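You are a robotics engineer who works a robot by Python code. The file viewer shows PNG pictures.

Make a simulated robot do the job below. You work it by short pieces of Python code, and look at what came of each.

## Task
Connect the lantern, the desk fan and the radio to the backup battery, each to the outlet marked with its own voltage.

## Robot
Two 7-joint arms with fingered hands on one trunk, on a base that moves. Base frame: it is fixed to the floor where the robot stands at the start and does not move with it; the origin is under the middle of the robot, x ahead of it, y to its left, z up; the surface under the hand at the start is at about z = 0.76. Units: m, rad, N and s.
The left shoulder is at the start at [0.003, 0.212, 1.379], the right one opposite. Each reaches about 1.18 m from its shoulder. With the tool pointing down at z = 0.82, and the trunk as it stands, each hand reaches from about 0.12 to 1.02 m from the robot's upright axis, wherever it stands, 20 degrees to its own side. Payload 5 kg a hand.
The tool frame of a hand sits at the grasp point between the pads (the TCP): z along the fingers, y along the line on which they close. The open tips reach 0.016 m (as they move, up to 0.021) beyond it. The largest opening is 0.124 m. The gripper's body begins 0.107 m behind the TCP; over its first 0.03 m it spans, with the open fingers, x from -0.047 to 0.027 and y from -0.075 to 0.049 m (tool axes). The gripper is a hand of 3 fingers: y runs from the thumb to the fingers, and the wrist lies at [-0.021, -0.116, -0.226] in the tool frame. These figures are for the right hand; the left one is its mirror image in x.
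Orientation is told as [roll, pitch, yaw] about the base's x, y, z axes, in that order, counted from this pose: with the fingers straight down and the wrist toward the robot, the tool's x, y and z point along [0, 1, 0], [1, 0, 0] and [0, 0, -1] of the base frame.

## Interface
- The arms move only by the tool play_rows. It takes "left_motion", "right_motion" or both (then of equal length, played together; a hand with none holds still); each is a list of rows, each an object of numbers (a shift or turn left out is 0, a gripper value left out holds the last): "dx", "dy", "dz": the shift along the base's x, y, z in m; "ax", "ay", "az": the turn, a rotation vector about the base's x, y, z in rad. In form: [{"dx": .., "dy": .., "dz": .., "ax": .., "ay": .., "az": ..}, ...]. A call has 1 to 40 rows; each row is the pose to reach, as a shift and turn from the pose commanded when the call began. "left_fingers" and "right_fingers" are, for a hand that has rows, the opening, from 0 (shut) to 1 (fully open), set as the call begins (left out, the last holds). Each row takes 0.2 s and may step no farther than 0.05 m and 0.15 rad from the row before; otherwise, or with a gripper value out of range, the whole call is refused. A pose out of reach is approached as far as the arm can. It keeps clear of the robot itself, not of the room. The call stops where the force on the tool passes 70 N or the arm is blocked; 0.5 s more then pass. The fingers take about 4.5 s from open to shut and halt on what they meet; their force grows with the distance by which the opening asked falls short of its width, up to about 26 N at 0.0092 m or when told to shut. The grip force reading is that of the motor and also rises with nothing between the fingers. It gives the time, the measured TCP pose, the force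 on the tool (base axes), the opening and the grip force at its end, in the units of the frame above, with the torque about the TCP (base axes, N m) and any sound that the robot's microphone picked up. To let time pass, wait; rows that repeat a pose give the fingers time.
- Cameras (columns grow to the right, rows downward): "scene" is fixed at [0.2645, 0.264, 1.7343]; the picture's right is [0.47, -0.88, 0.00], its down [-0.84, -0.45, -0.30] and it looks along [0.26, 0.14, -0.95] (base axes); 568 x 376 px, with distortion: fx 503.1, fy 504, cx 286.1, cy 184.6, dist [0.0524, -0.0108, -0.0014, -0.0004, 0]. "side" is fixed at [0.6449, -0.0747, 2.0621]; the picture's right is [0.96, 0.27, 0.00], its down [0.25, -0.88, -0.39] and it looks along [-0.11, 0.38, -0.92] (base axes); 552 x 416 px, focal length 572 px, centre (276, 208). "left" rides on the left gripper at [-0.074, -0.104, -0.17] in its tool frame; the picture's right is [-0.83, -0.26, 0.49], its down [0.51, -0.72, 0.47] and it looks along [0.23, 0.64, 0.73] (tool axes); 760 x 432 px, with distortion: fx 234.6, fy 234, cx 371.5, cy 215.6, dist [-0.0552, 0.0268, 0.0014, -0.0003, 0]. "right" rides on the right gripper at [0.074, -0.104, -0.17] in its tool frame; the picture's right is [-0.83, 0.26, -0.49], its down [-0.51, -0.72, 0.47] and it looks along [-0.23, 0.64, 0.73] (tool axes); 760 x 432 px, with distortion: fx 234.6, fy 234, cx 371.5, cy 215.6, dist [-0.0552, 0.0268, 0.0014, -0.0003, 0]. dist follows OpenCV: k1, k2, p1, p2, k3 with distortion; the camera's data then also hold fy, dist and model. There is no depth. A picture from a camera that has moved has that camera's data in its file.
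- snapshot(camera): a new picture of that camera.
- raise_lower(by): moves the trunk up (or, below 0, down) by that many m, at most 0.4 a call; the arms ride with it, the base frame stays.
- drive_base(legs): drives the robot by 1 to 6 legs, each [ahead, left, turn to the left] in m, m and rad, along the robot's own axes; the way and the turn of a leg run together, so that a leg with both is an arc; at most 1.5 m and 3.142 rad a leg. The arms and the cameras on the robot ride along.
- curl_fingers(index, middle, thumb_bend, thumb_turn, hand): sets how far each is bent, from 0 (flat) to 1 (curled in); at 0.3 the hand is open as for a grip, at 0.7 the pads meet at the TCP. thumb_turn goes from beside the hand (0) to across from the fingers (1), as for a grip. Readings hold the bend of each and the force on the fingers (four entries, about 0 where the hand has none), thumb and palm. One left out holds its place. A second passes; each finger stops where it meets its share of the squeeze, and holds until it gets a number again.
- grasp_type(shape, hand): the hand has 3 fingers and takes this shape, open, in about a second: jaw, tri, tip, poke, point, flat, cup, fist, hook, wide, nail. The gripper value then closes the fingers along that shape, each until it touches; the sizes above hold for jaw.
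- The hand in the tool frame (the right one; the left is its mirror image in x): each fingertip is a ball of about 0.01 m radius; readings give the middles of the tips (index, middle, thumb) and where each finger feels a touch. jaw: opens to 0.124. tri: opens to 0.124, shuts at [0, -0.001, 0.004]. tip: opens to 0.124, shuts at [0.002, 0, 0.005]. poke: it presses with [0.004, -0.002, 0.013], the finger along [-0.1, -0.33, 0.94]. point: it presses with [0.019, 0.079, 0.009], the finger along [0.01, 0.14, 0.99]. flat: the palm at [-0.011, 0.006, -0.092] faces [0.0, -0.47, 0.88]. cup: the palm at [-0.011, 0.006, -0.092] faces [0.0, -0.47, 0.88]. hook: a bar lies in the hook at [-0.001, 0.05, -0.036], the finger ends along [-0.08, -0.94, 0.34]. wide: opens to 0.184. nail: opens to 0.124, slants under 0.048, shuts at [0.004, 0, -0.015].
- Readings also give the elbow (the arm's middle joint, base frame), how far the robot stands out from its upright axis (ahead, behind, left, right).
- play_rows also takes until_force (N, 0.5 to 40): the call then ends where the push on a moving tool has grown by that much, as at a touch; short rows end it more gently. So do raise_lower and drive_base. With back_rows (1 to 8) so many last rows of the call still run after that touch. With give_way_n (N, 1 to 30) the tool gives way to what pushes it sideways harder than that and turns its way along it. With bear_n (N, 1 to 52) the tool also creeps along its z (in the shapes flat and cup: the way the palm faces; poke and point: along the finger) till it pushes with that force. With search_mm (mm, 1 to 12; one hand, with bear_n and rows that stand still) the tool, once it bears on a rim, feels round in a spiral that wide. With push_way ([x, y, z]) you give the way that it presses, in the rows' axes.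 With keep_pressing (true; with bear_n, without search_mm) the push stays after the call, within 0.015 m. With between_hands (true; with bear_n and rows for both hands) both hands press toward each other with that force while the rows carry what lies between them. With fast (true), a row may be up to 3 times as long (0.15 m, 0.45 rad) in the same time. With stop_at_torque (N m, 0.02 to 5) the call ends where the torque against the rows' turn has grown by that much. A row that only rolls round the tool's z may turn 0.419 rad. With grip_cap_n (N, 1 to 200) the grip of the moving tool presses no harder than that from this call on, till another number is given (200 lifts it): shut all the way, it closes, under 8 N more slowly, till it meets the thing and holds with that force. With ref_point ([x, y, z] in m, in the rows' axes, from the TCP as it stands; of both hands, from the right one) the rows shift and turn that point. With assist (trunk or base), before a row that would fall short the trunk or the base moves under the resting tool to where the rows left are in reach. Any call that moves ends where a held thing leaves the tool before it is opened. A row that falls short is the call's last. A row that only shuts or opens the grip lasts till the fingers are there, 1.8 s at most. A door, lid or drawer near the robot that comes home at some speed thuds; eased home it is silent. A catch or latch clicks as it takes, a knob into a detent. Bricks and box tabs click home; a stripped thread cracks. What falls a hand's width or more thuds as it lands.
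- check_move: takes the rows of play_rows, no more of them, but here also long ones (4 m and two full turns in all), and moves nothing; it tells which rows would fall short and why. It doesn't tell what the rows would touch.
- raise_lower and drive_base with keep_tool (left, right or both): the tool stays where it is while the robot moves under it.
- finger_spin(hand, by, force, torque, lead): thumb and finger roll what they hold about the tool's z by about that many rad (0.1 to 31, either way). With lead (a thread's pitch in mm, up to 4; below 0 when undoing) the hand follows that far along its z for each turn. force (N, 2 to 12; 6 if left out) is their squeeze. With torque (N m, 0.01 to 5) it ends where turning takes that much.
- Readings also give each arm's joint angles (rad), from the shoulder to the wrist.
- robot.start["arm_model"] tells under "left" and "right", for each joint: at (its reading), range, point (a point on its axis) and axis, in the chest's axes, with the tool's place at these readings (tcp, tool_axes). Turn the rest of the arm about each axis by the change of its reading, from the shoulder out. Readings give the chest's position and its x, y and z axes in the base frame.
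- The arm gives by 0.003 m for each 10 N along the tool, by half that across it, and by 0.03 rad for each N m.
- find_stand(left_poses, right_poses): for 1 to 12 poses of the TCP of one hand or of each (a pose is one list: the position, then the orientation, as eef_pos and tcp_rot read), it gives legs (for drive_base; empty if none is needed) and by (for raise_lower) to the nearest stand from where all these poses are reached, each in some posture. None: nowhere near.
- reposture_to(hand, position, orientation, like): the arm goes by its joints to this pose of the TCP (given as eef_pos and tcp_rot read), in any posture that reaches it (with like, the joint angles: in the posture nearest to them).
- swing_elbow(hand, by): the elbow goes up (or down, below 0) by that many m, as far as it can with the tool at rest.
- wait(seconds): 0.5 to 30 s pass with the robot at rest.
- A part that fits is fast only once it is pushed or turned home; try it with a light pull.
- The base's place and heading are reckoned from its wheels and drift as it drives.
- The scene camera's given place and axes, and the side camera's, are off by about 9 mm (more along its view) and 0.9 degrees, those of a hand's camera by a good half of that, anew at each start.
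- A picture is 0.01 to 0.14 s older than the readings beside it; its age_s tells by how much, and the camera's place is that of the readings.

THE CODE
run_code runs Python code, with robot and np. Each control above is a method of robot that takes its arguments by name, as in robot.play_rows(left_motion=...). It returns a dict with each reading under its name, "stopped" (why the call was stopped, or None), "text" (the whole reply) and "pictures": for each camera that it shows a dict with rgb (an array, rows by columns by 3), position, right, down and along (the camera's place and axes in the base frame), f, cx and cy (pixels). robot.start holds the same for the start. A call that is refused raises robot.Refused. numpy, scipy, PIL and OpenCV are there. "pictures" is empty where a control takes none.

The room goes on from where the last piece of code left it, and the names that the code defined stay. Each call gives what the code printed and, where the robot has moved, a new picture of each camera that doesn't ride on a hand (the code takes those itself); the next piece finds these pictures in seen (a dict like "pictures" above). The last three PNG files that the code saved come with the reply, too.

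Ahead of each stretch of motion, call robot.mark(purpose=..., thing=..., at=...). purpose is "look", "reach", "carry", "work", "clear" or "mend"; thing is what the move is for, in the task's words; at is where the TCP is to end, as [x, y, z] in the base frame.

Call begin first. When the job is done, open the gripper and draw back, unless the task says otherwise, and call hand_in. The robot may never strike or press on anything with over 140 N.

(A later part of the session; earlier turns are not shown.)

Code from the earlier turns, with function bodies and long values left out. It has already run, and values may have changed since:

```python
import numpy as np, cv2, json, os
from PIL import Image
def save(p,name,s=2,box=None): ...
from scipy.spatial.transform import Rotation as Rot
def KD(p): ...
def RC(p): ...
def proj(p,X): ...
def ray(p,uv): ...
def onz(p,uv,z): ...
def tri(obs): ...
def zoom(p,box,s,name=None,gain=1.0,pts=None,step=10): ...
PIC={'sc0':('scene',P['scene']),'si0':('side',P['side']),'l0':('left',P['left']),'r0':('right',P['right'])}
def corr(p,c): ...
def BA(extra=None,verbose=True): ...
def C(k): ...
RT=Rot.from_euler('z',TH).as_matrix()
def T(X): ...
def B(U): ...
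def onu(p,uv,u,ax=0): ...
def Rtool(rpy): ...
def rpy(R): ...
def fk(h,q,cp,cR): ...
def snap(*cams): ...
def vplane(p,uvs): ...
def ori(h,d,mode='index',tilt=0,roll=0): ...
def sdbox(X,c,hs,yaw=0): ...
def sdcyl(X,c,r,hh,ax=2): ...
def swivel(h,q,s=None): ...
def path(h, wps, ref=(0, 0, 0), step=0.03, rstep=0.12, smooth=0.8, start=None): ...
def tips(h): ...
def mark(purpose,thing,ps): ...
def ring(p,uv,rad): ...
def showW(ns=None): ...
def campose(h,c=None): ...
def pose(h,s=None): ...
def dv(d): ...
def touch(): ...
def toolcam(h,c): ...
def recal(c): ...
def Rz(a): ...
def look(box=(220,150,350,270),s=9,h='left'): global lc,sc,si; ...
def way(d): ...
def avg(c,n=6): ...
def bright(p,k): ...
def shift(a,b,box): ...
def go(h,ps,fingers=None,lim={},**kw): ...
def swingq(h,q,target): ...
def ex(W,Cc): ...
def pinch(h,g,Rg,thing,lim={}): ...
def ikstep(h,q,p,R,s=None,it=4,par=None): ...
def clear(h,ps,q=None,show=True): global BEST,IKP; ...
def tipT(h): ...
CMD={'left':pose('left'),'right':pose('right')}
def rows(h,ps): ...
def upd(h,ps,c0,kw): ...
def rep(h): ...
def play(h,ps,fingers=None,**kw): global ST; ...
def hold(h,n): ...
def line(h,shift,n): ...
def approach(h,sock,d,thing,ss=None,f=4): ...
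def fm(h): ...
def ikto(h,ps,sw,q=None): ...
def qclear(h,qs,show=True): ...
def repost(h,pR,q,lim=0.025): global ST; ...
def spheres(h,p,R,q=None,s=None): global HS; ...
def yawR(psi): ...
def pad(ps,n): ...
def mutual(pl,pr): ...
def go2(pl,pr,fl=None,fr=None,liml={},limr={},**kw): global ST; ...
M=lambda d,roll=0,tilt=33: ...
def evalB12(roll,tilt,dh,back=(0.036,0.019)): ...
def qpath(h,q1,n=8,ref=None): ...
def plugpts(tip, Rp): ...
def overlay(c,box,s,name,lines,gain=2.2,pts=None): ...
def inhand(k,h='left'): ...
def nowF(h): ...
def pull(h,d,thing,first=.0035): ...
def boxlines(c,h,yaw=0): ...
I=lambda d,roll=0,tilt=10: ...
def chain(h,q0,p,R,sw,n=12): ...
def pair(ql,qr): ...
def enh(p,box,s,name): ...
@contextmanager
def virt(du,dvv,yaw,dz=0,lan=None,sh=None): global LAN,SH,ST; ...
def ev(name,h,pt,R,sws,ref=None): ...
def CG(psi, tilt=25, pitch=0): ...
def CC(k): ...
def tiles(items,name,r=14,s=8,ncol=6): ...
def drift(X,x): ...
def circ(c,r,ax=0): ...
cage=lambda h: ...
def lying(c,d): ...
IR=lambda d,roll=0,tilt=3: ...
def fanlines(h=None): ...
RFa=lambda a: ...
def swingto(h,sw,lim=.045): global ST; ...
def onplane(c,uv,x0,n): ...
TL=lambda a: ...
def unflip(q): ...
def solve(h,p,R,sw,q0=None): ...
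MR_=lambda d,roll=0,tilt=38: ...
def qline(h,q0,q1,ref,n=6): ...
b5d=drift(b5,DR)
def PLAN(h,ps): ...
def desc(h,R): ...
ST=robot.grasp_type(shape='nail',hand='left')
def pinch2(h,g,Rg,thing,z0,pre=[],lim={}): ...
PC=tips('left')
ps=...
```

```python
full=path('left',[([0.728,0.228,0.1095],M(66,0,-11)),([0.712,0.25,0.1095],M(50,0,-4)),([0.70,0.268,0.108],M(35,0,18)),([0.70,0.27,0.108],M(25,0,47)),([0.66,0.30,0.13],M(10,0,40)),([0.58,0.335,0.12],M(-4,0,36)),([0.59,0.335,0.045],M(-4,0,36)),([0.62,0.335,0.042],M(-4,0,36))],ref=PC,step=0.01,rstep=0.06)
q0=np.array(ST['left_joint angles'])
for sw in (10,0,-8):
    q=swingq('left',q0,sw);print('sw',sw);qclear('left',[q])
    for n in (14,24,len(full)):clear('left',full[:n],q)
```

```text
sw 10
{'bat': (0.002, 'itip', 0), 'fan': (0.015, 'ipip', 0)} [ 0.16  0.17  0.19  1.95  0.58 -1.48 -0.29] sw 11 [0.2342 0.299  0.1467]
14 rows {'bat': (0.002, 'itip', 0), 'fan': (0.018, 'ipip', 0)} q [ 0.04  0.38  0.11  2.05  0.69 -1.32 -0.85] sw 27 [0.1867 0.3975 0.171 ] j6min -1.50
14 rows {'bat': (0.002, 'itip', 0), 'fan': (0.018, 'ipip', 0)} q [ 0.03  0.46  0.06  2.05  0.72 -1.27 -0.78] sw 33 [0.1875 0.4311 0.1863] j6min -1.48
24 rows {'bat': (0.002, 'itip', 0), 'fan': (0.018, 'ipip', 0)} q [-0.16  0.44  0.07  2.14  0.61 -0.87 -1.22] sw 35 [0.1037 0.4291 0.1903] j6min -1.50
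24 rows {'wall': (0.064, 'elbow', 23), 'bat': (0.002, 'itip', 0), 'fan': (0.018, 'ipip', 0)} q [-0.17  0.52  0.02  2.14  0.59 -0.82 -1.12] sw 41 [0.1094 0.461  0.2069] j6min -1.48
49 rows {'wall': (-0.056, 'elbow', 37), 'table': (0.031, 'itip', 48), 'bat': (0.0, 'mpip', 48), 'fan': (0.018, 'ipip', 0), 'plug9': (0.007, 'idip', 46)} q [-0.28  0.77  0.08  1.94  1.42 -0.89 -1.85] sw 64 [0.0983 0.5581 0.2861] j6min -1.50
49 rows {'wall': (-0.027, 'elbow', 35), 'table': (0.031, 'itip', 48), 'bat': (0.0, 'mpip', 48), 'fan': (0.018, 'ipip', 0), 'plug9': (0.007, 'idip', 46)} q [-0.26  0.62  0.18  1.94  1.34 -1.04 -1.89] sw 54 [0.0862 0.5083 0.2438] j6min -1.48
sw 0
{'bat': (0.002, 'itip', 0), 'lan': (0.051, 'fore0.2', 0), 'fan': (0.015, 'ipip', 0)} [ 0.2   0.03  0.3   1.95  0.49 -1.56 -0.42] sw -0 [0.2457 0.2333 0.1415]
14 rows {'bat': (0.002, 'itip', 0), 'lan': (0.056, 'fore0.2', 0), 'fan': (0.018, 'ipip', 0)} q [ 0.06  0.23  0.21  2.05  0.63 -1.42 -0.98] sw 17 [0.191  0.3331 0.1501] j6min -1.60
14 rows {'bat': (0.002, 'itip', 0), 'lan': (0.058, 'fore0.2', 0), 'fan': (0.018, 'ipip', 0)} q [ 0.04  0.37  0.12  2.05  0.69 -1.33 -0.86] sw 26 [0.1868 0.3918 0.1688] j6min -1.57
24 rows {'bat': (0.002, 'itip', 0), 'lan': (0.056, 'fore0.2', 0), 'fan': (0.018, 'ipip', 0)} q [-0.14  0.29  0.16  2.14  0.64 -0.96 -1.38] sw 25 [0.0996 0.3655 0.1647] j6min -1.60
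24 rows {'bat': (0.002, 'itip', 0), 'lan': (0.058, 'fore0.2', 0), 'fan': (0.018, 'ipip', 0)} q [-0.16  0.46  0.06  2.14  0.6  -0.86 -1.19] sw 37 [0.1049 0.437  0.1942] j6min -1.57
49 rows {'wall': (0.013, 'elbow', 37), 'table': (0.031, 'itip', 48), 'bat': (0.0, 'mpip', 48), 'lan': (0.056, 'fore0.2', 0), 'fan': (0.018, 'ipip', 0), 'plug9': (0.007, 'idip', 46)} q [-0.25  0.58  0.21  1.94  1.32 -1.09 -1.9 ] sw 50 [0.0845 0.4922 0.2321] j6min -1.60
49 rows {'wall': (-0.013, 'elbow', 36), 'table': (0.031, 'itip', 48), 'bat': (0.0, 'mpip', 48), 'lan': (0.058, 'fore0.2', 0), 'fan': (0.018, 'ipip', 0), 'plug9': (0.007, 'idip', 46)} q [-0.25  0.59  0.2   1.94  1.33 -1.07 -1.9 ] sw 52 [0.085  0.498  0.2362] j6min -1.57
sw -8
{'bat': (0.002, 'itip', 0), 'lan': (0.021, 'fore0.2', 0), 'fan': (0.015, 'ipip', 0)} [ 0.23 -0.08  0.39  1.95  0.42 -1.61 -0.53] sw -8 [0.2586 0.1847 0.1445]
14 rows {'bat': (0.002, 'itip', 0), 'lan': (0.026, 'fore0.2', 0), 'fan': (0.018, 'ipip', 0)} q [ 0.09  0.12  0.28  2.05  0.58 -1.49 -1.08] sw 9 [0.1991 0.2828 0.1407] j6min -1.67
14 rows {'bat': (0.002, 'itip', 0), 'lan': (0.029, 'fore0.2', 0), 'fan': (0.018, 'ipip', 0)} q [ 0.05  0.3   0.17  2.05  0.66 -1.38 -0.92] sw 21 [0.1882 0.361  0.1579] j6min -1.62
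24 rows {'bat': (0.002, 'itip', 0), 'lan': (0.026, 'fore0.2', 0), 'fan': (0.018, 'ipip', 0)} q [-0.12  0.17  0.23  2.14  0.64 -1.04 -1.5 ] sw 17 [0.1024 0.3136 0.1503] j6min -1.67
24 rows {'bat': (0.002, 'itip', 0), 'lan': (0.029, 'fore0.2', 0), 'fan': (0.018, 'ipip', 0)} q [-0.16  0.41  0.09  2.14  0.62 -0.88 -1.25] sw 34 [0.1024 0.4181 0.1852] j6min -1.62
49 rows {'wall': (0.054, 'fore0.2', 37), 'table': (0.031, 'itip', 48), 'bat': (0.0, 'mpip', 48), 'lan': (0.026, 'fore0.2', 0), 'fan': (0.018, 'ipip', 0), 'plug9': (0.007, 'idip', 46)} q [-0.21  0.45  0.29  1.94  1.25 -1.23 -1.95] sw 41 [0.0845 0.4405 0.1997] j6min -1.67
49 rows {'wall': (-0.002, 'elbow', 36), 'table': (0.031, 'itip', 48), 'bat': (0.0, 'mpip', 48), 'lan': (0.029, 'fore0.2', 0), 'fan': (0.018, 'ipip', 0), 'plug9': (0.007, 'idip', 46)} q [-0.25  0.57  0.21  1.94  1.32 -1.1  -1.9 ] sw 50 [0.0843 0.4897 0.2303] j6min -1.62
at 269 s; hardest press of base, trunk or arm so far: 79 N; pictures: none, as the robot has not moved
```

```python
robot.mark(purpose='mend',thing="desk fan's plug",at=[float(x) for x in ps[-1][0]])
swingto('left',8)
ps=path('left',[([0.728,0.228,0.1095],M(66,0,-11)),([0.712,0.25,0.1095],M(50,0,-4)),([0.70,0.268,0.108],M(35,0,18))],ref=PC,step=0.006,rstep=0.06)
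go('left',ps,lim=dict(bat=-0.002));touch();fm('left')
PIC['l5']=avg('left');zoom(PIC['l5'],(320,200,500,340),6,'a.png',gain=1.6)
PIC['r5']=avg('right');zoom(PIC['r5'],(220,100,380,260),6,'b.png',gain=1.8)
```

```text
{'bat': (0.002, 'itip', 3), 'lan': (0.078, 'fore0.3', 3), 'fan': (0.013, 'ipip', 0)} [ 0.17  0.14  0.22  1.95  0.56 -1.5  -0.32] sw 8 [0.2362 0.2837 0.1445]
by -0.04409570539848762
left t 270.4 stop  | mid [0.7322 0.219  0.1068] F [-0.2  0.4  4. ] open 0.0103 [8.5, 0.1, 0.0, 0.0, 7.3, 0.0]
  q [0.159, 0.162, 0.199, 1.951, 0.576, -1.48, -0.297] sw 10 [0.2329 0.2946 0.1455]
   ['hardest press of base, trunk or arm so far: 79 N']
  err [-0.0018  0.0008  0.0026]
16 rows {'bat': (0.002, 'itip', 0), 'fan': (0.017, 'ipip', 0)} q [ 0.03  0.38  0.12  2.05  0.69 -1.32 -0.88] sw 27 [0.184  0.3965 0.1705] j6min -1.51
16 rows {'bat': (0.002, 'itip', 0), 'fan': (0.017, 'ipip', 0)} q [ 0.02  0.47  0.06  2.05  0.72 -1.26 -0.81] sw 33 [0.1848 0.4315 0.1865] j6min -1.49
left t 274.2 stop  | mid [0.6991 0.2698 0.1093] F [0.3 0.7 0.4] open 0.01 [2.6, 0.0, 0.1, 0.0, 2.3, 0.1]
  q [0.017, 0.438, 0.079, 2.066, 0.707, -1.274, -0.829] sw 31 [0.1809 0.4225 0.1811]
   ['hardest press of base, trunk or arm so far: 79 N']
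  err [-0.001   0.0014  0.0018] [ 0.0044 -0.0099  0.0007]
['left_touch: [[-0.0055, 0.0088, -0.0147], -, [-0.0032, -0.0042, -0.016]]']
tool F,M [ 0.6917 -0.3814 -0.19  ] [ 0.0054  0.0141 -0.0193]
at 275 s; hardest press of base, trunk or arm so far: 79 N; pictures: scene, side, a.png, b.png
```

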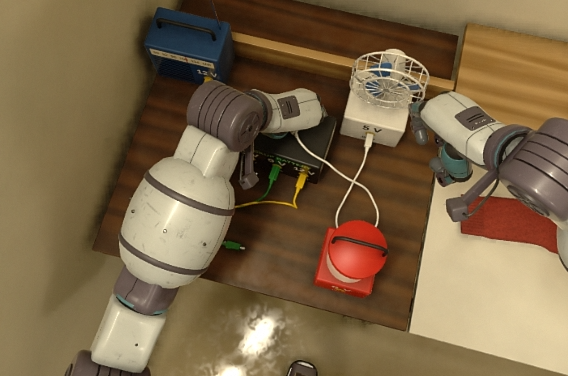

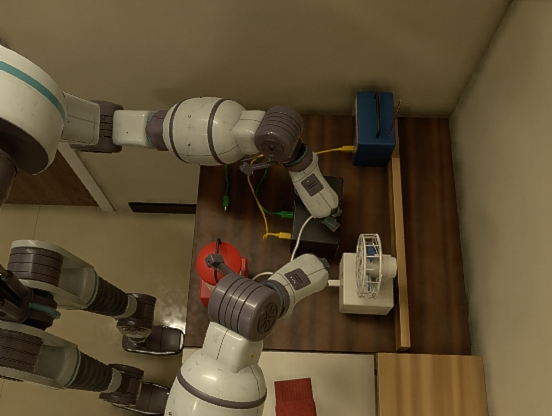

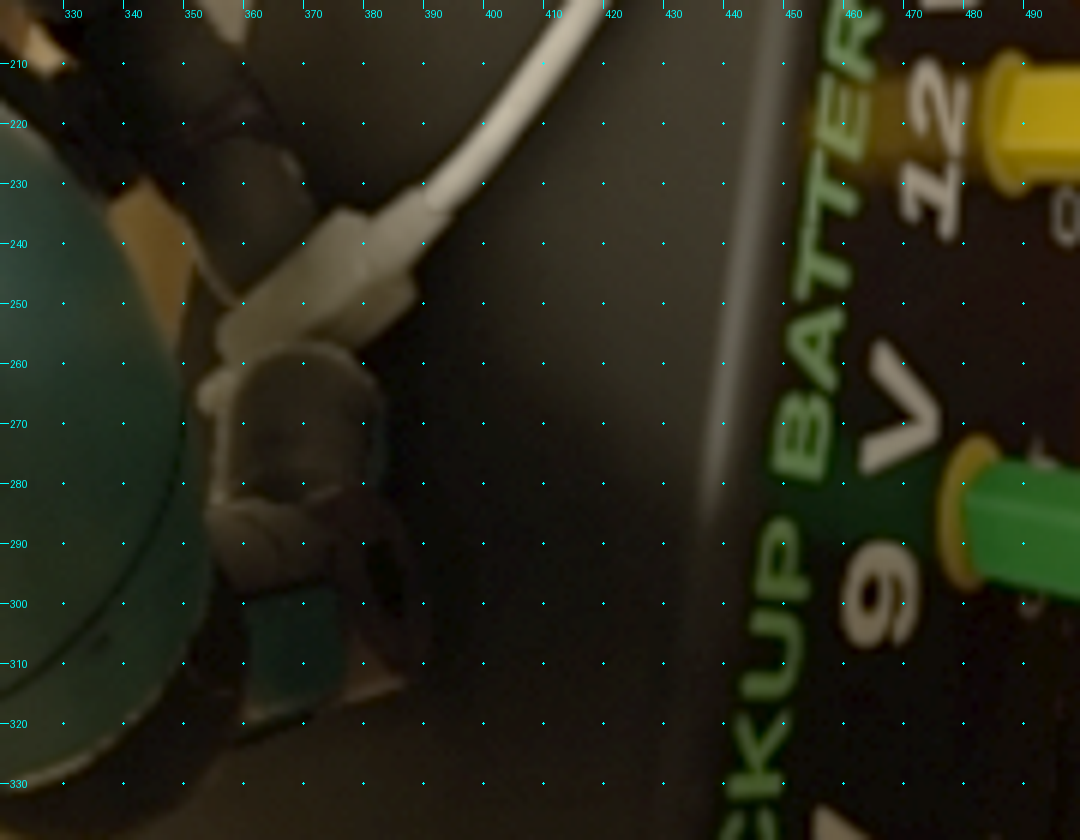

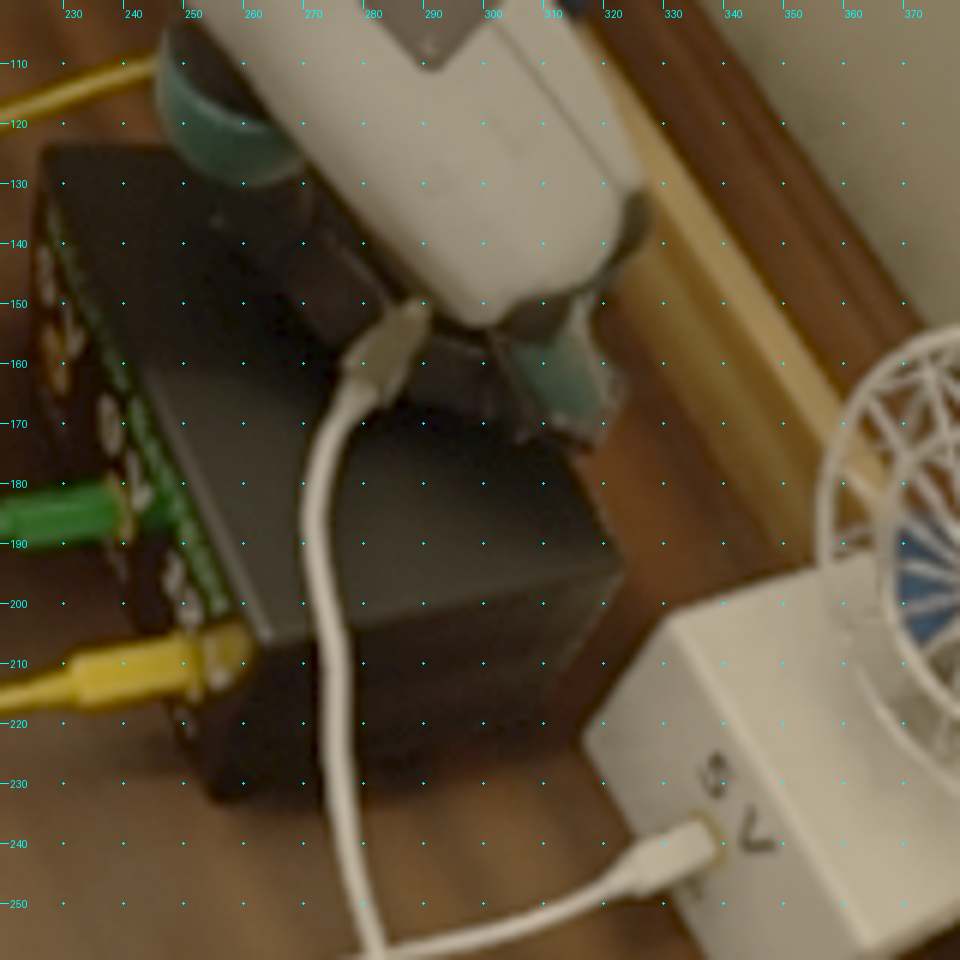

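```python
PIC['l5']=avg('left',16);PIC['r5']=avg('right',16)
a=zoom(PIC['l5'],(340,215,410,285),12,None,gain=2.6);b=zoom(PIC['r5'],(255,130,325,200),12,None,gain=2.6)
im=Image.new('RGB',(1680,840));im.paste(a,(0,0));im.paste(b,(840,0));im.save('a.png')
def Rpl(d,pitch,roll=0):return RT@Rz(d)@Rot.from_euler('y',-pitch,degrees=True).as_matrix()@Rot.from_euler('x',roll,degrees=True).as_matrix()
def plug(c,d,pitch,roll=0):
    R=Rpl(d,pitch,roll);return plugpts(B(c)+.0235*R[:,0],R)
L=plug(np.array([0.697,0.268,0.103]),38,8)
a=overlay(PIC['l5'],(340,215,410,285),12,None,L,gain=2.6);b=overlay(PIC['r5'],(255,130,325,200),12,None,L,gain=2.6)
im=Image.new('RGB',(1680,840));im.paste(a,(0,0));im.paste(b,(840,0));im.save('b.png')
print(ST['text'][:600])
```

```text
time: 274.2
left_eef_pos: [0.6161, 0.4383, 0.8604]
left_tcp_rot: [0.321, -0.002, -0.717]
left_force: [0.1, 0.7, 0.4]
left_moment: [0.01, -0.01, 0.02]
left_opening: 0.01
left_finger_force: 3.9
left_shape: nail
left_bend: [0.73, 0.98, 0.52, 1.0]
left_finger forces: [2.6, 0.0, 0.1, 0.0, 2.3, 0.1]
left_fingertips: [[-0.0048, 0.0173, -0.0154], [0.0127, -0.0035, -0.0661], [-0.0036, -0.0127, -0.0155]]
left_touch: [[-0.0055, 0.0088, -0.0147], -, [-0.0032, -0.0042, -0.016]]
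left_joint angles: [0.017, 0.438, 0.079, 2.066, 0.707, -1.274, -0.829]
left_elbow: [0.0743, 0.4526, 0.947]
right_eef_pos: [0.6116,
at 276 s; hardest press of base, trunk or arm so far: 79 N; pictures: a.png, b.png
```

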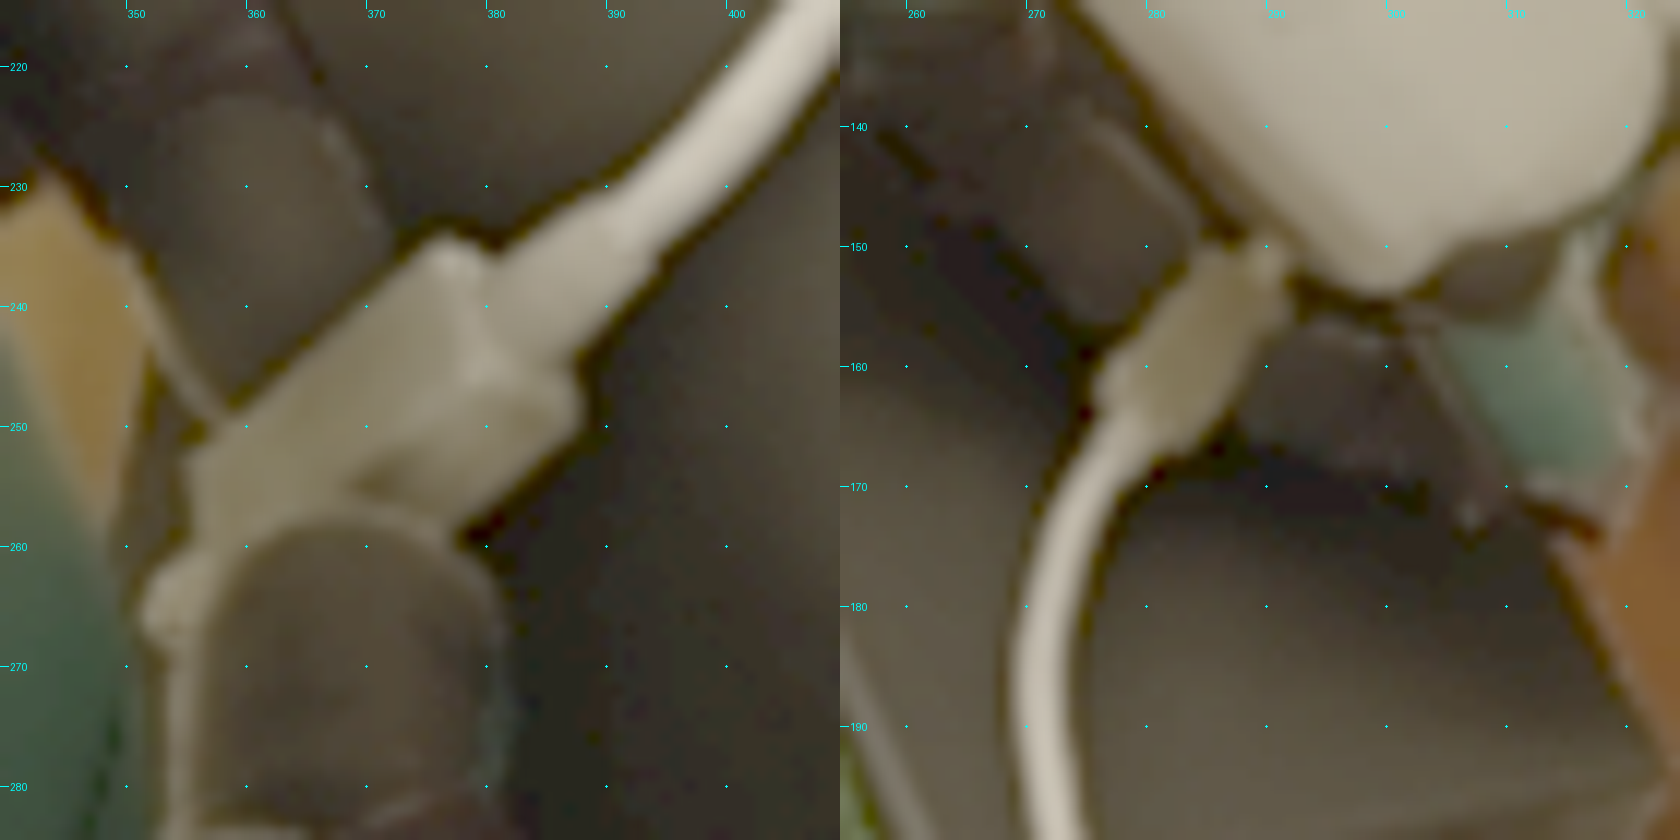

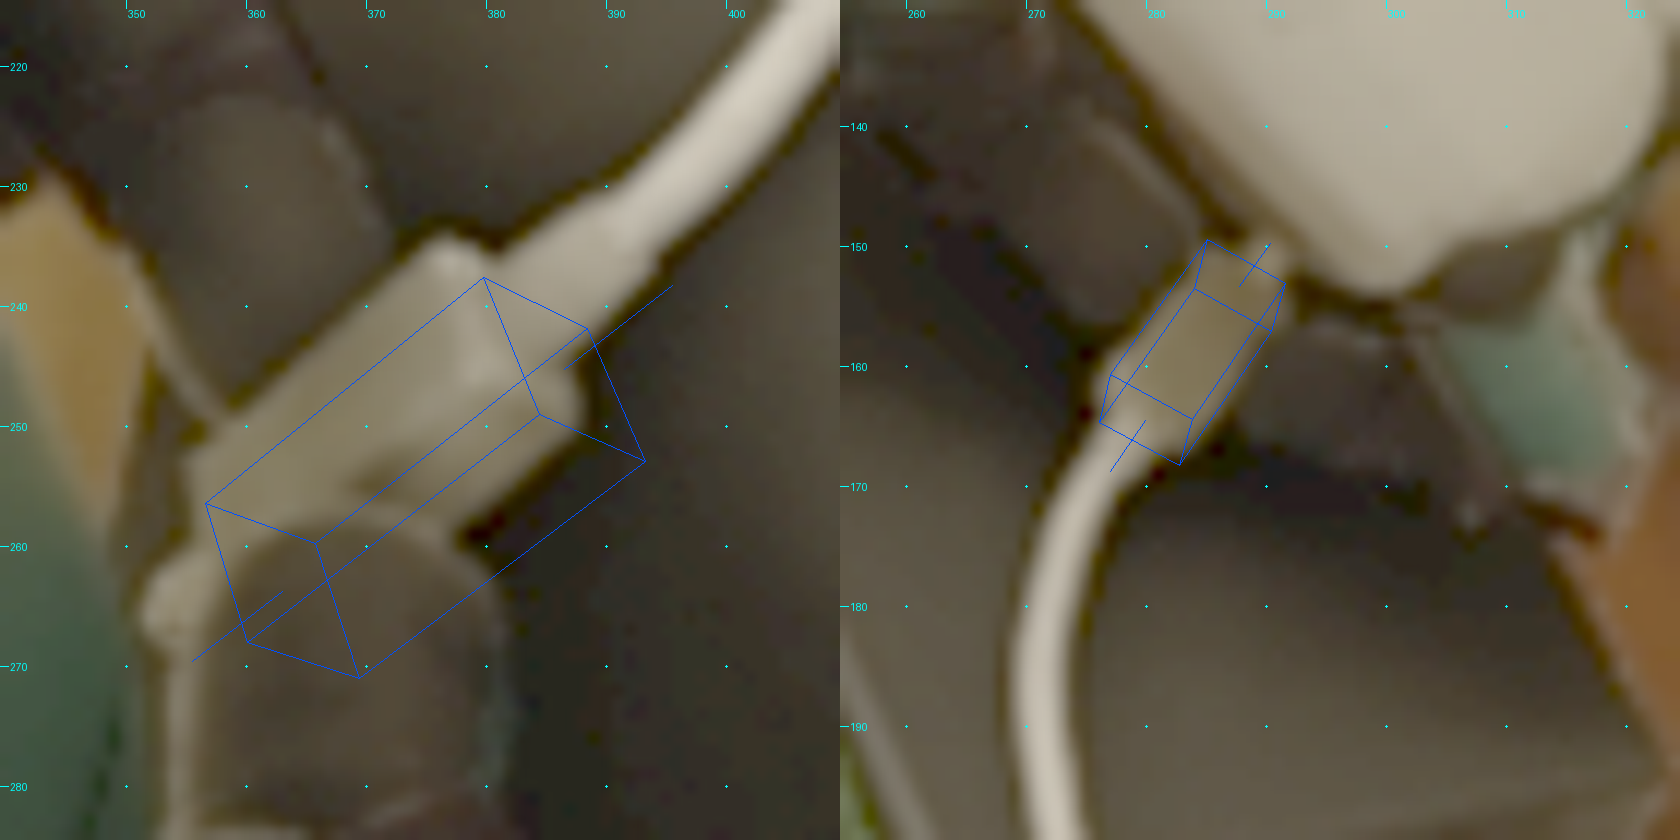

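```python
from scipy.optimize import least_squares
def PP(n):
    if n=='tip':return np.array([.0235,0,0])
    if n=='rel':return np.array([-.024,0,0])
    return np.array([.014 if n[0]=='F' else -.014,.006 if n[1]=='L' else -.006,.006 if n[2]=='T' else -.006])
def fitplug(obs,x0,h='left',wp=300):
    p,Rh=pose(h);mid=p+Rh@tips(h)
    def res(x):
        R=Rpl(*x[3:]);r=[(proj(c,B(x[:3])+R@PP(n))-uv)*w for c,w,D in obs for n,uv in D.items()]
        return np.r_[np.concatenate(r),wp*((mid-B(x[:3]))@R[:,1]),(x[5]-x0[5])*.05]
    s=least_squares(res,x0,x_scale=[.001]*3+[1]*3);x=s.x;R=Rpl(*x[3:])
    print('plug',x.round(4),'rms',np.sqrt(np.mean(s.fun**2)).round(2));print(' pinch in plug axes',(mid-B(x[:3]))@R,' axis in tool',R[:,0]@Rh,'rel tilt %.1f'%np.degrees(np.arcsin((R[:,0]@Rh)[2])))
    return x,(B(x[:3])+.0235*R[:,0]-p)@Rh,Rh.T@R
x,tp,Rr=fitplug([(PIC['l5'],1,dict(BRT=(376.3,233.7),BLT=(380.3,245.5),BLB=(388.7,249.5),FRT=(355,252.3),tip=(353.3,266),rel=(391.8,233.5))),(PIC['r5'],.3,dict(FLT=(284.7,149.5),FRT=(292,153.5),BLT=(276.3,160),BRB=(282.5,167.5)))],[0.697,0.268,0.103,38,8,0]);print(tp)
```

```text
plug [ 0.6955  0.2657  0.1082 35.8669  3.6925  3.4579] rms 0.45
 pinch in plug axes [0.0052 0.0009 0.0009]  axis in tool [ 0.9665 -0.0136  0.2563] rel tilt 14.9
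[ 0.0132  0.0029 -0.0098]
at 276 s; hardest press of base, trunk or arm so far: 79 N; pictures: none, as the robot has not moved
```

```python
PC=tips('left');RG=M(44,0,33)
ps=path('left',[([0.701,0.267,0.1065],RG)],ref=PC,step=0.006,rstep=0.06)
mark('mend',"desk fan's plug",ps);go('left',ps,lim=dict(bat=-0.002));touch()
PIC['l6']=avg('left');zoom(PIC['l6'],(320,200,440,300),8,'a.png',gain=2.4)
```

```text
6 rows {'bat': (0.001, 'itip', 4), 'fan': (0.052, 'ipip', 5), 'plug9': (0.064, 'tip', 5)} q [-0.06  0.33  0.04  2.15  0.3  -1.12 -0.76] sw 25 [0.139  0.3749 0.1626] j6min -1.26
6 rows {'bat': (0.001, 'itip', 4), 'fan': (0.052, 'ipip', 5), 'plug9': (0.064, 'tip', 5)} q [-0.06  0.36  0.02  2.15  0.3  -1.11 -0.72] sw 27 [0.1406 0.3895 0.1679] j6min -1.26
left t 277.4 stop  | mid [0.6981 0.267  0.1085] F [0.5 0.3 2. ] open 0.0106 [8.3, 0.0, 0.0, 0.0, 6.7, 0.0]
  q [-0.072, 0.33, 0.04, 2.161, 0.305, -1.114, -0.756] sw 25 [0.1349 0.3769 0.1636]
   ['hardest press of base, trunk or arm so far: 79 N']
  err [-0.0017  0.0001  0.002 ] [-0.     -0.0064  0.0001]
['left_touch: [[-0.0072, 0.0098, -0.0131], -, [-0.0024, -0.0035, -0.0161]]']
at 278 s; hardest press of base, trunk or arm so far: 79 N; pictures: scene, side, a.png
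```

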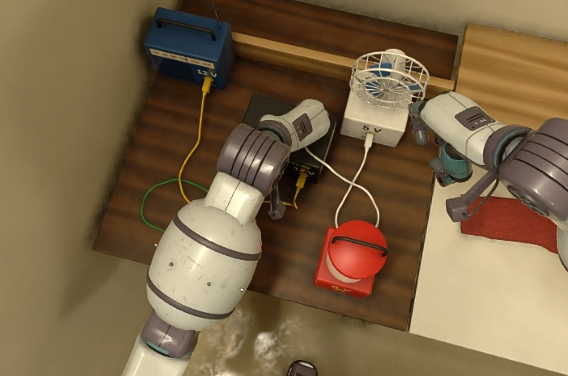

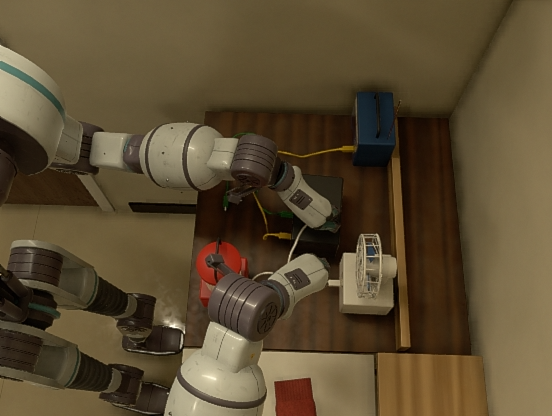

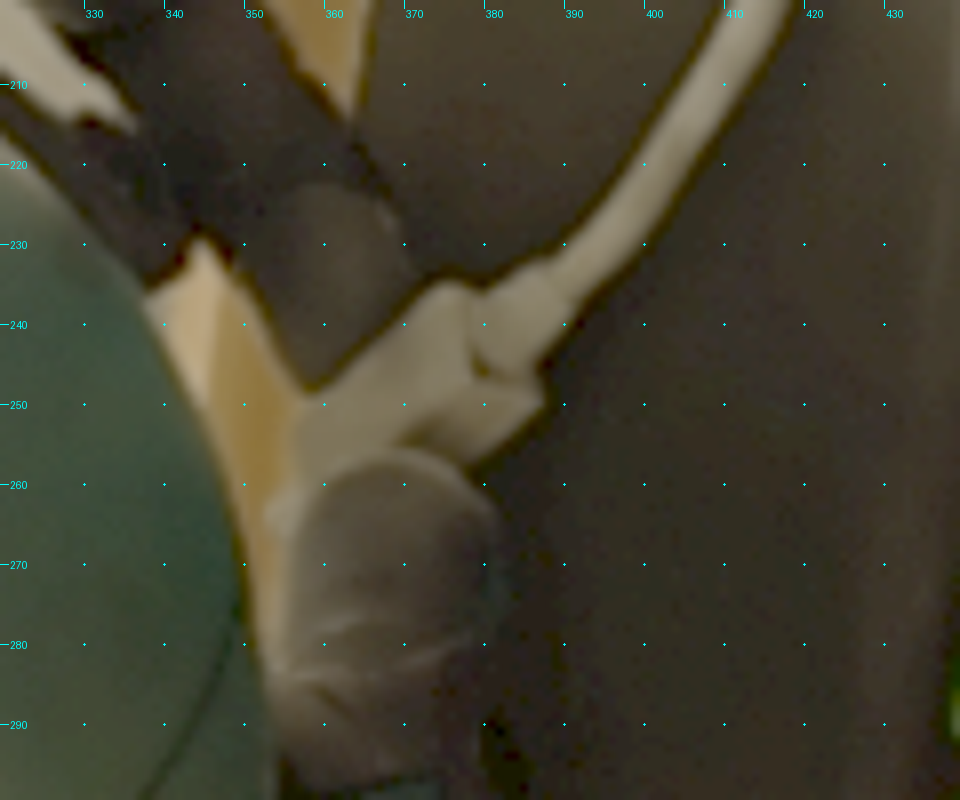

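```python
play('left',hold('left',3),0.165);touch()
PIC['l7']=avg('left',10);PIC['r7']=avg('right',10)
a=zoom(PIC['l7'],(340,215,420,295),11,None,gain=2.6);b=zoom(PIC['r7'],(250,130,330,210),11,None,gain=2.6)
im=Image.new('RGB',(1760,880));im.paste(a,(0,0));im.paste(b,(880,0));im.save('a.png');print(ST['left_fingertips'])
```

```text
left t 281.6 stop  | mid [0.6989 0.2663 0.1087] F [ 0.6 -0.   2. ] open 0.0214 [1.5, 0.1, 0.0, 0.1, 0.0, 0.1]
  q [-0.072, 0.332, 0.04, 2.161, 0.305, -1.114, -0.757] sw 25 [0.135  0.3777 0.164 ]
   ['hardest press of base, trunk or arm so far: 79 N']
  err [-0.0018 -0.0001  0.0017] [ 0.0006 -0.0065 -0.0009]
['left_touch: [[-0.0096, 0.0161, -0.005], -, -]']
[[-0.0056, 0.0225, -0.0151], [0.0134, -0.003, -0.071], [-0.0032, -0.0174, -0.0173]]
at 282 s; hardest press of base, trunk or arm so far: 79 N; pictures: scene, side, a.png
```

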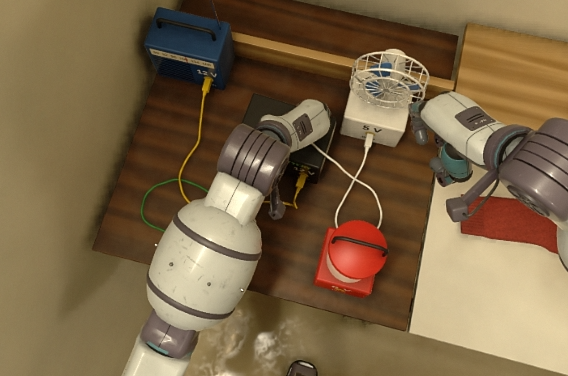

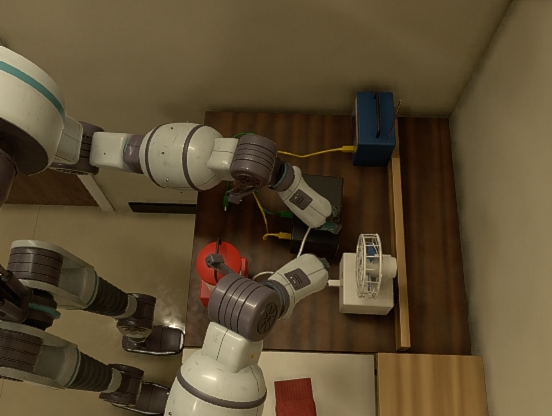

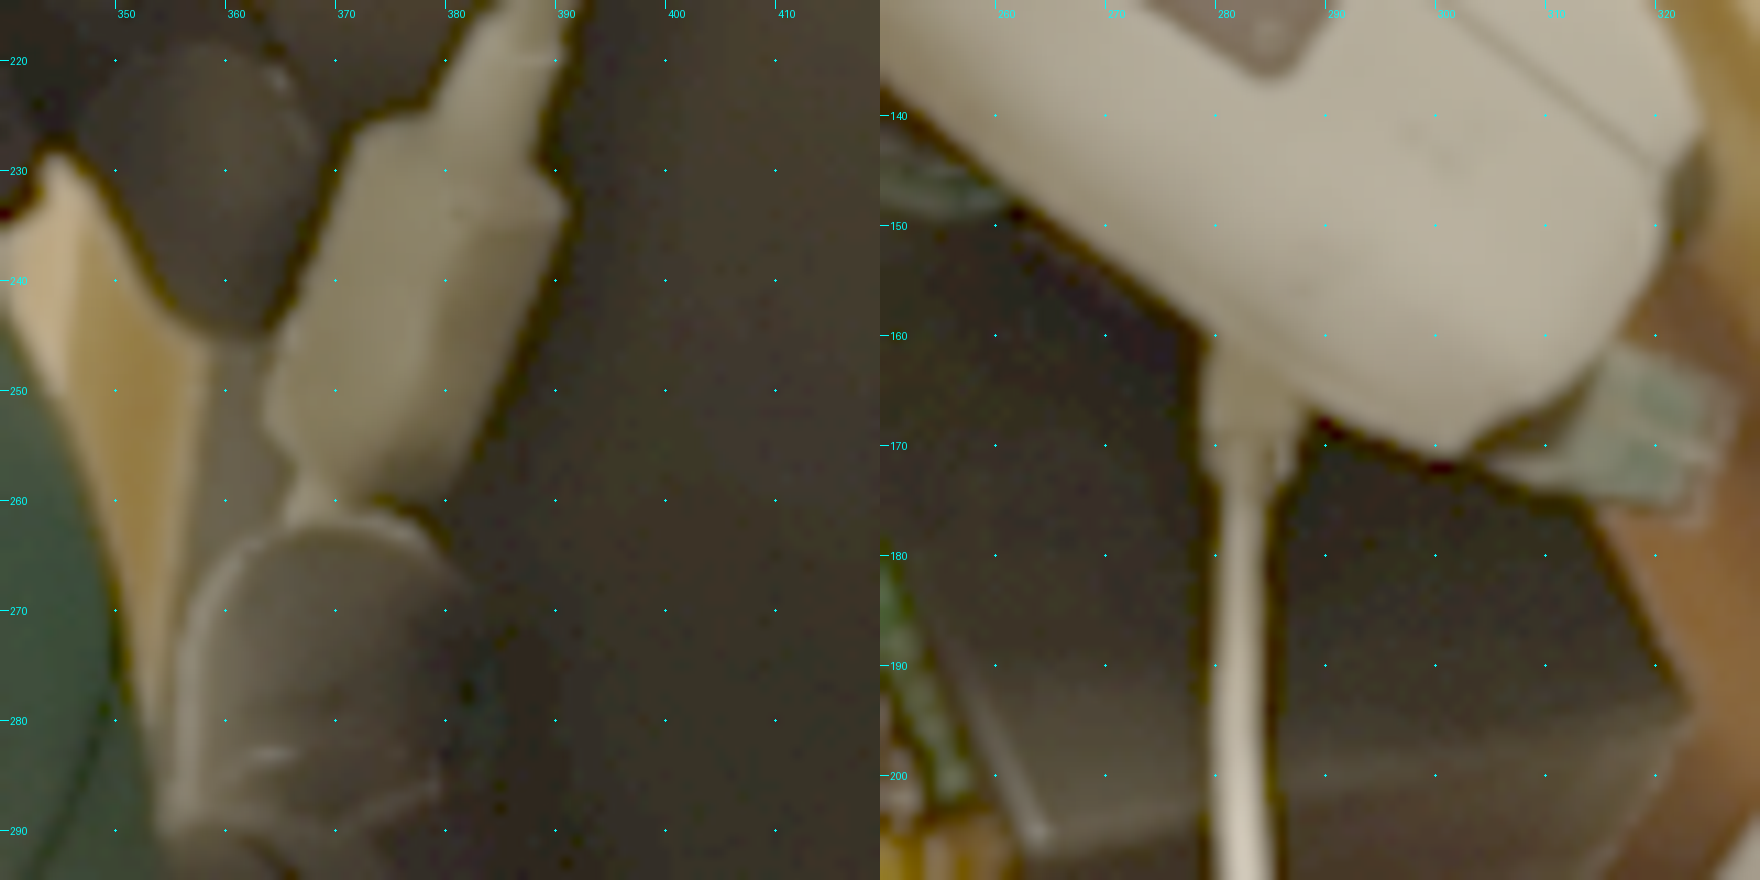

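```python
x,tp,Rr=fitplug([(PIC['l7'],1,dict(BRT=(371.3,225.3),BLT=(383,234.3),BLB=(391.3,233.3),FRT=(363.3,252),rel=(387,217))),(PIC['r7'],.7,dict(BLT=(279,168.5),BRT=(287.5,168.5),BLB=(279,172.5)))],[0.697,0.26,0.103,72,0,0],wp=0)
L=plug(x[:3],*x[3:])
a=overlay(PIC['l7'],(340,205,420,285),11,None,L,gain=2.6);b=overlay(PIC['r7'],(250,130,330,210),11,None,L,gain=2.6)
im=Image.new('RGB',(1760,880));im.paste(a,(0,0));im.paste(b,(880,0));im.save('a.png')
qL0=np.array(ST['left_joint angles'])
for d in (55,62,68,74):
  for t in (20,27,33):
    ev('re %d %d'%(d,t),'left',np.r_[x[:2],0.107]-.004*dv(d),M(d,0,t),[25])
zoom(PIC['l7'],(0,0,760,432),2,'c.png',gain=1.8,step=50)
```

```text
plug [  0.6906   0.2551   0.1045  57.6777  -3.4543 -16.4253] rms 0.76
 pinch in plug axes [ 0.0136 -0.0025  0.0045]  axis in tool [ 0.778  -0.2371  0.5818] rel tilt 35.6
re 55 20 25 [-0.01  0.34  0.01  2.15  0.31 -1.27 -0.46] e0.000 {'bat': (0.002, 'itip'), 'lan': (0.051, 'cam'), 'fan': (0.045, 'ipip')}
re 55 27 25 [-0.04  0.34 -0.04  2.17  0.17 -1.22 -0.46] e0.000 {'bat': (0.002, 'itip'), 'lan': (0.034, 'cam'), 'fan': (0.046, 'ipip')}
re 55 33 25 [-0.06  0.34 -0.08  2.19  0.05 -1.17 -0.45] e0.000 {'bat': (0.002, 'itip'), 'lan': (0.02, 'cam'), 'fan': (0.046, 'ipip')}
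re 62 20 25 [-0.01  0.34 -0.03  2.16  0.2  -1.29 -0.31] e0.000 {'bat': (0.002, 'itip'), 'lan': (0.039, 'cam'), 'fan': (0.044, 'ipip')}
re 62 27 25 [-0.02  0.34 -0.08  2.18  0.06 -1.26 -0.3 ] e0.000 {'bat': (0.002, 'itip'), 'lan': (0.02, 'cam'), 'fan': (0.044, 'ipip')}
re 62 33 25 [-0.04  0.35 -0.13  2.18 -0.07 -1.23 -0.28] e0.000 {'bat': (0.002, 'itip'), 'lan': (0.004, 'cam'), 'fan': (0.044, 'ipip')}
re 68 20 25 [ 0.    0.34 -0.06  2.16  0.11 -1.32 -0.18] e0.000 {'bat': (0.002, 'itip'), 'lan': (0.034, 'cam'), 'fan': (0.044, 'ipip')}
re 68 27 25 [-0.01  0.36 -0.12  2.17 -0.04 -1.3  -0.17] e0.000 {'bat': (0.002, 'itip'), 'lan': (0.013, 'cam'), 'fan': (0.043, 'ipip')}
re 68 33 25 [-0.01  0.35 -0.17  2.17 -0.16 -1.29 -0.16] e0.000 {'bat': (0.002, 'itip'), 'lan': (-0.004, 'cam'), 'fan': (0.043, 'ipip')}
re 74 20 25 [ 0.01  0.36 -0.1   2.16  0.03 -1.36 -0.05] e0.000 {'bat': (0.002, 'itip'), 'lan': (0.031, 'cam'), 'fan': (0.045, 'ipip')}
re 74 27 25 [ 0.01  0.36 -0.16  2.16 -0.12 -1.36 -0.05] e0.000 {'bat': (0.002, 'itip'), 'lan': (0.011, 'cam'), 'fan': (0.044, 'ipip')}
re 74 33 25 [ 0.01  0.36 -0.22  2.16 -0.24 -1.36 -0.05] e0.000 {'bat': (0.002, 'itip'), 'lan': (-0.004, 'cam'), 'fan': (0.043, 'ipip')}
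at 282 s; hardest press of base, trunk or arm so far: 79 N; pictures: a.png, c.png
```

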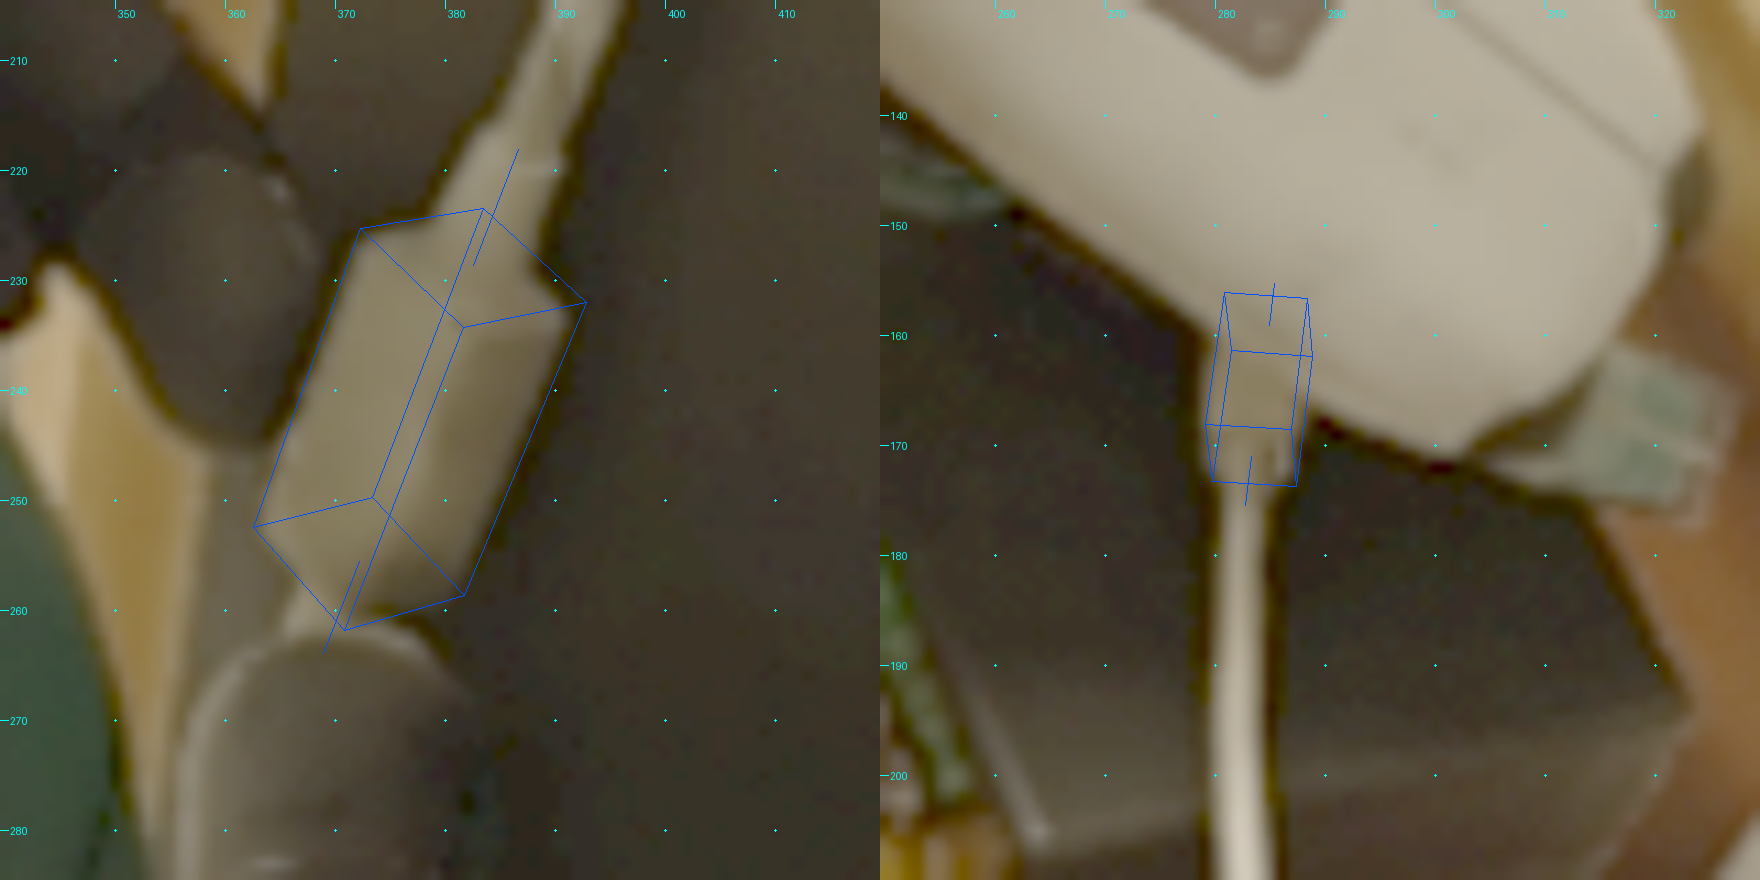

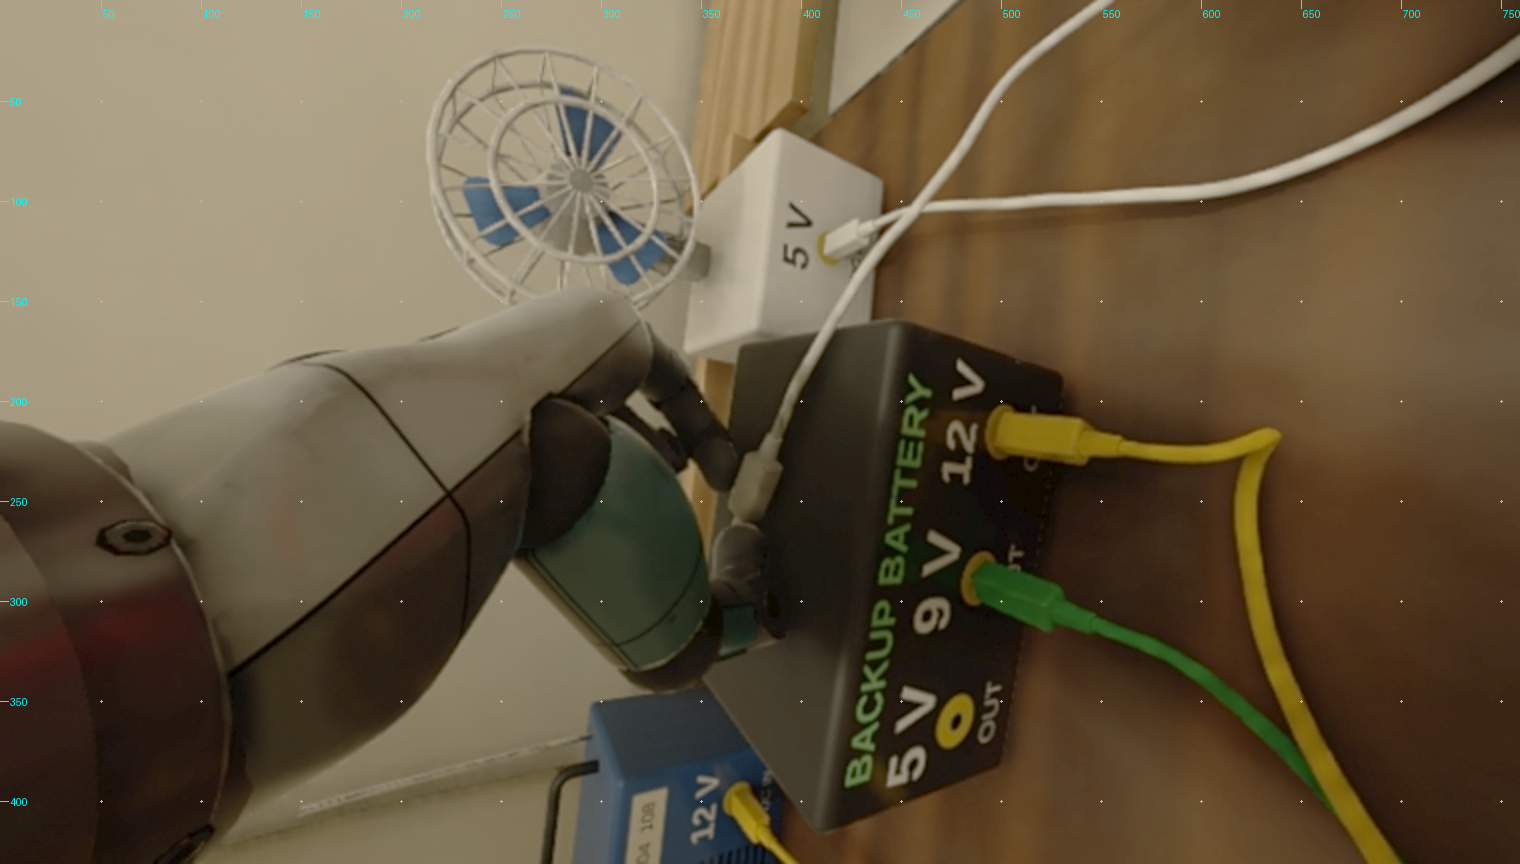

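```python
obs=[(PIC['l7'],1,dict(BRT=(371.3,225.3),BLT=(383,234.3),BLB=(391.6,233.3),FRT=(363.3,252),rel=(387.3,217.5))),(PIC['r7'],.7,dict(BLT=(279,168.5),BRT=(287.5,168.5),BLB=(279,172.5)))]
def res(y,fix):
    x=np.r_[y[:4],fix];R=Rpl(*x[3:]);return np.concatenate([(proj(c,B(x[:3])+R@PP(n))-uv)*w for c,w,D in obs for n,uv in D.items()])
ims=[]
for fix in ([0,0],[0,-10],[5,0]):
    s=least_squares(res,x[:4],args=(fix,),x_scale=[.001]*3+[1]);print(fix,s.x,s.fun.round(1))
    if fix==[0,0]:y=s.x
L=plug(y[:3],y[3],0,0)
a=overlay(PIC['l7'],(340,205,420,285),11,None,L,gain=2.6);b=overlay(PIC['r7'],(250,130,330,210),11,None,L,gain=2.6)
im=Image.new('RGB',(1760,880));im.paste(a,(0,0));im.paste(b,(880,0));im.save('a.png')
uv,axs=ring(PIC['l7'],(476.5,360),18);print(uv,axs,proj(PIC['l7'],B(b5d)),T(onplane(PIC['l7'],uv,B(b5d),RT@dv(-4))))
```

```text
[0, 0] [ 0.6896  0.2561  0.1048 61.5755] [ 2.4 -0.7 -3.4 -1.5  1.3  0.7 -0.4  0.9  0.3  0.8  0.7 -0.4  0.1  0.7 -0.4 -0. ]
[0, -10] [ 0.6904  0.2558  0.1047 60.2723] [ 1.7 -0.4 -1.9 -0.8  1.3 -0.1 -1.3  0.8  0.2  0.7  0.4 -0.2 -0.1  0.4  0.3  0.3]
[5, 0] [ 0.6898  0.2565  0.1054 64.4609] [ 2.7 -0.8 -2.8 -2.3  1.2  1.1 -2.   1.5  1.   0.9  0.9 -0.1  0.3  0.8 -0.1 -0.1]
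[476.9799 360.1523] [15.4549 27.7404] [477.2512 358.4882] [0.6382 0.3344 0.0374]
at 282 s; hardest press of base, trunk or arm so far: 79 N; pictures: a.png
```

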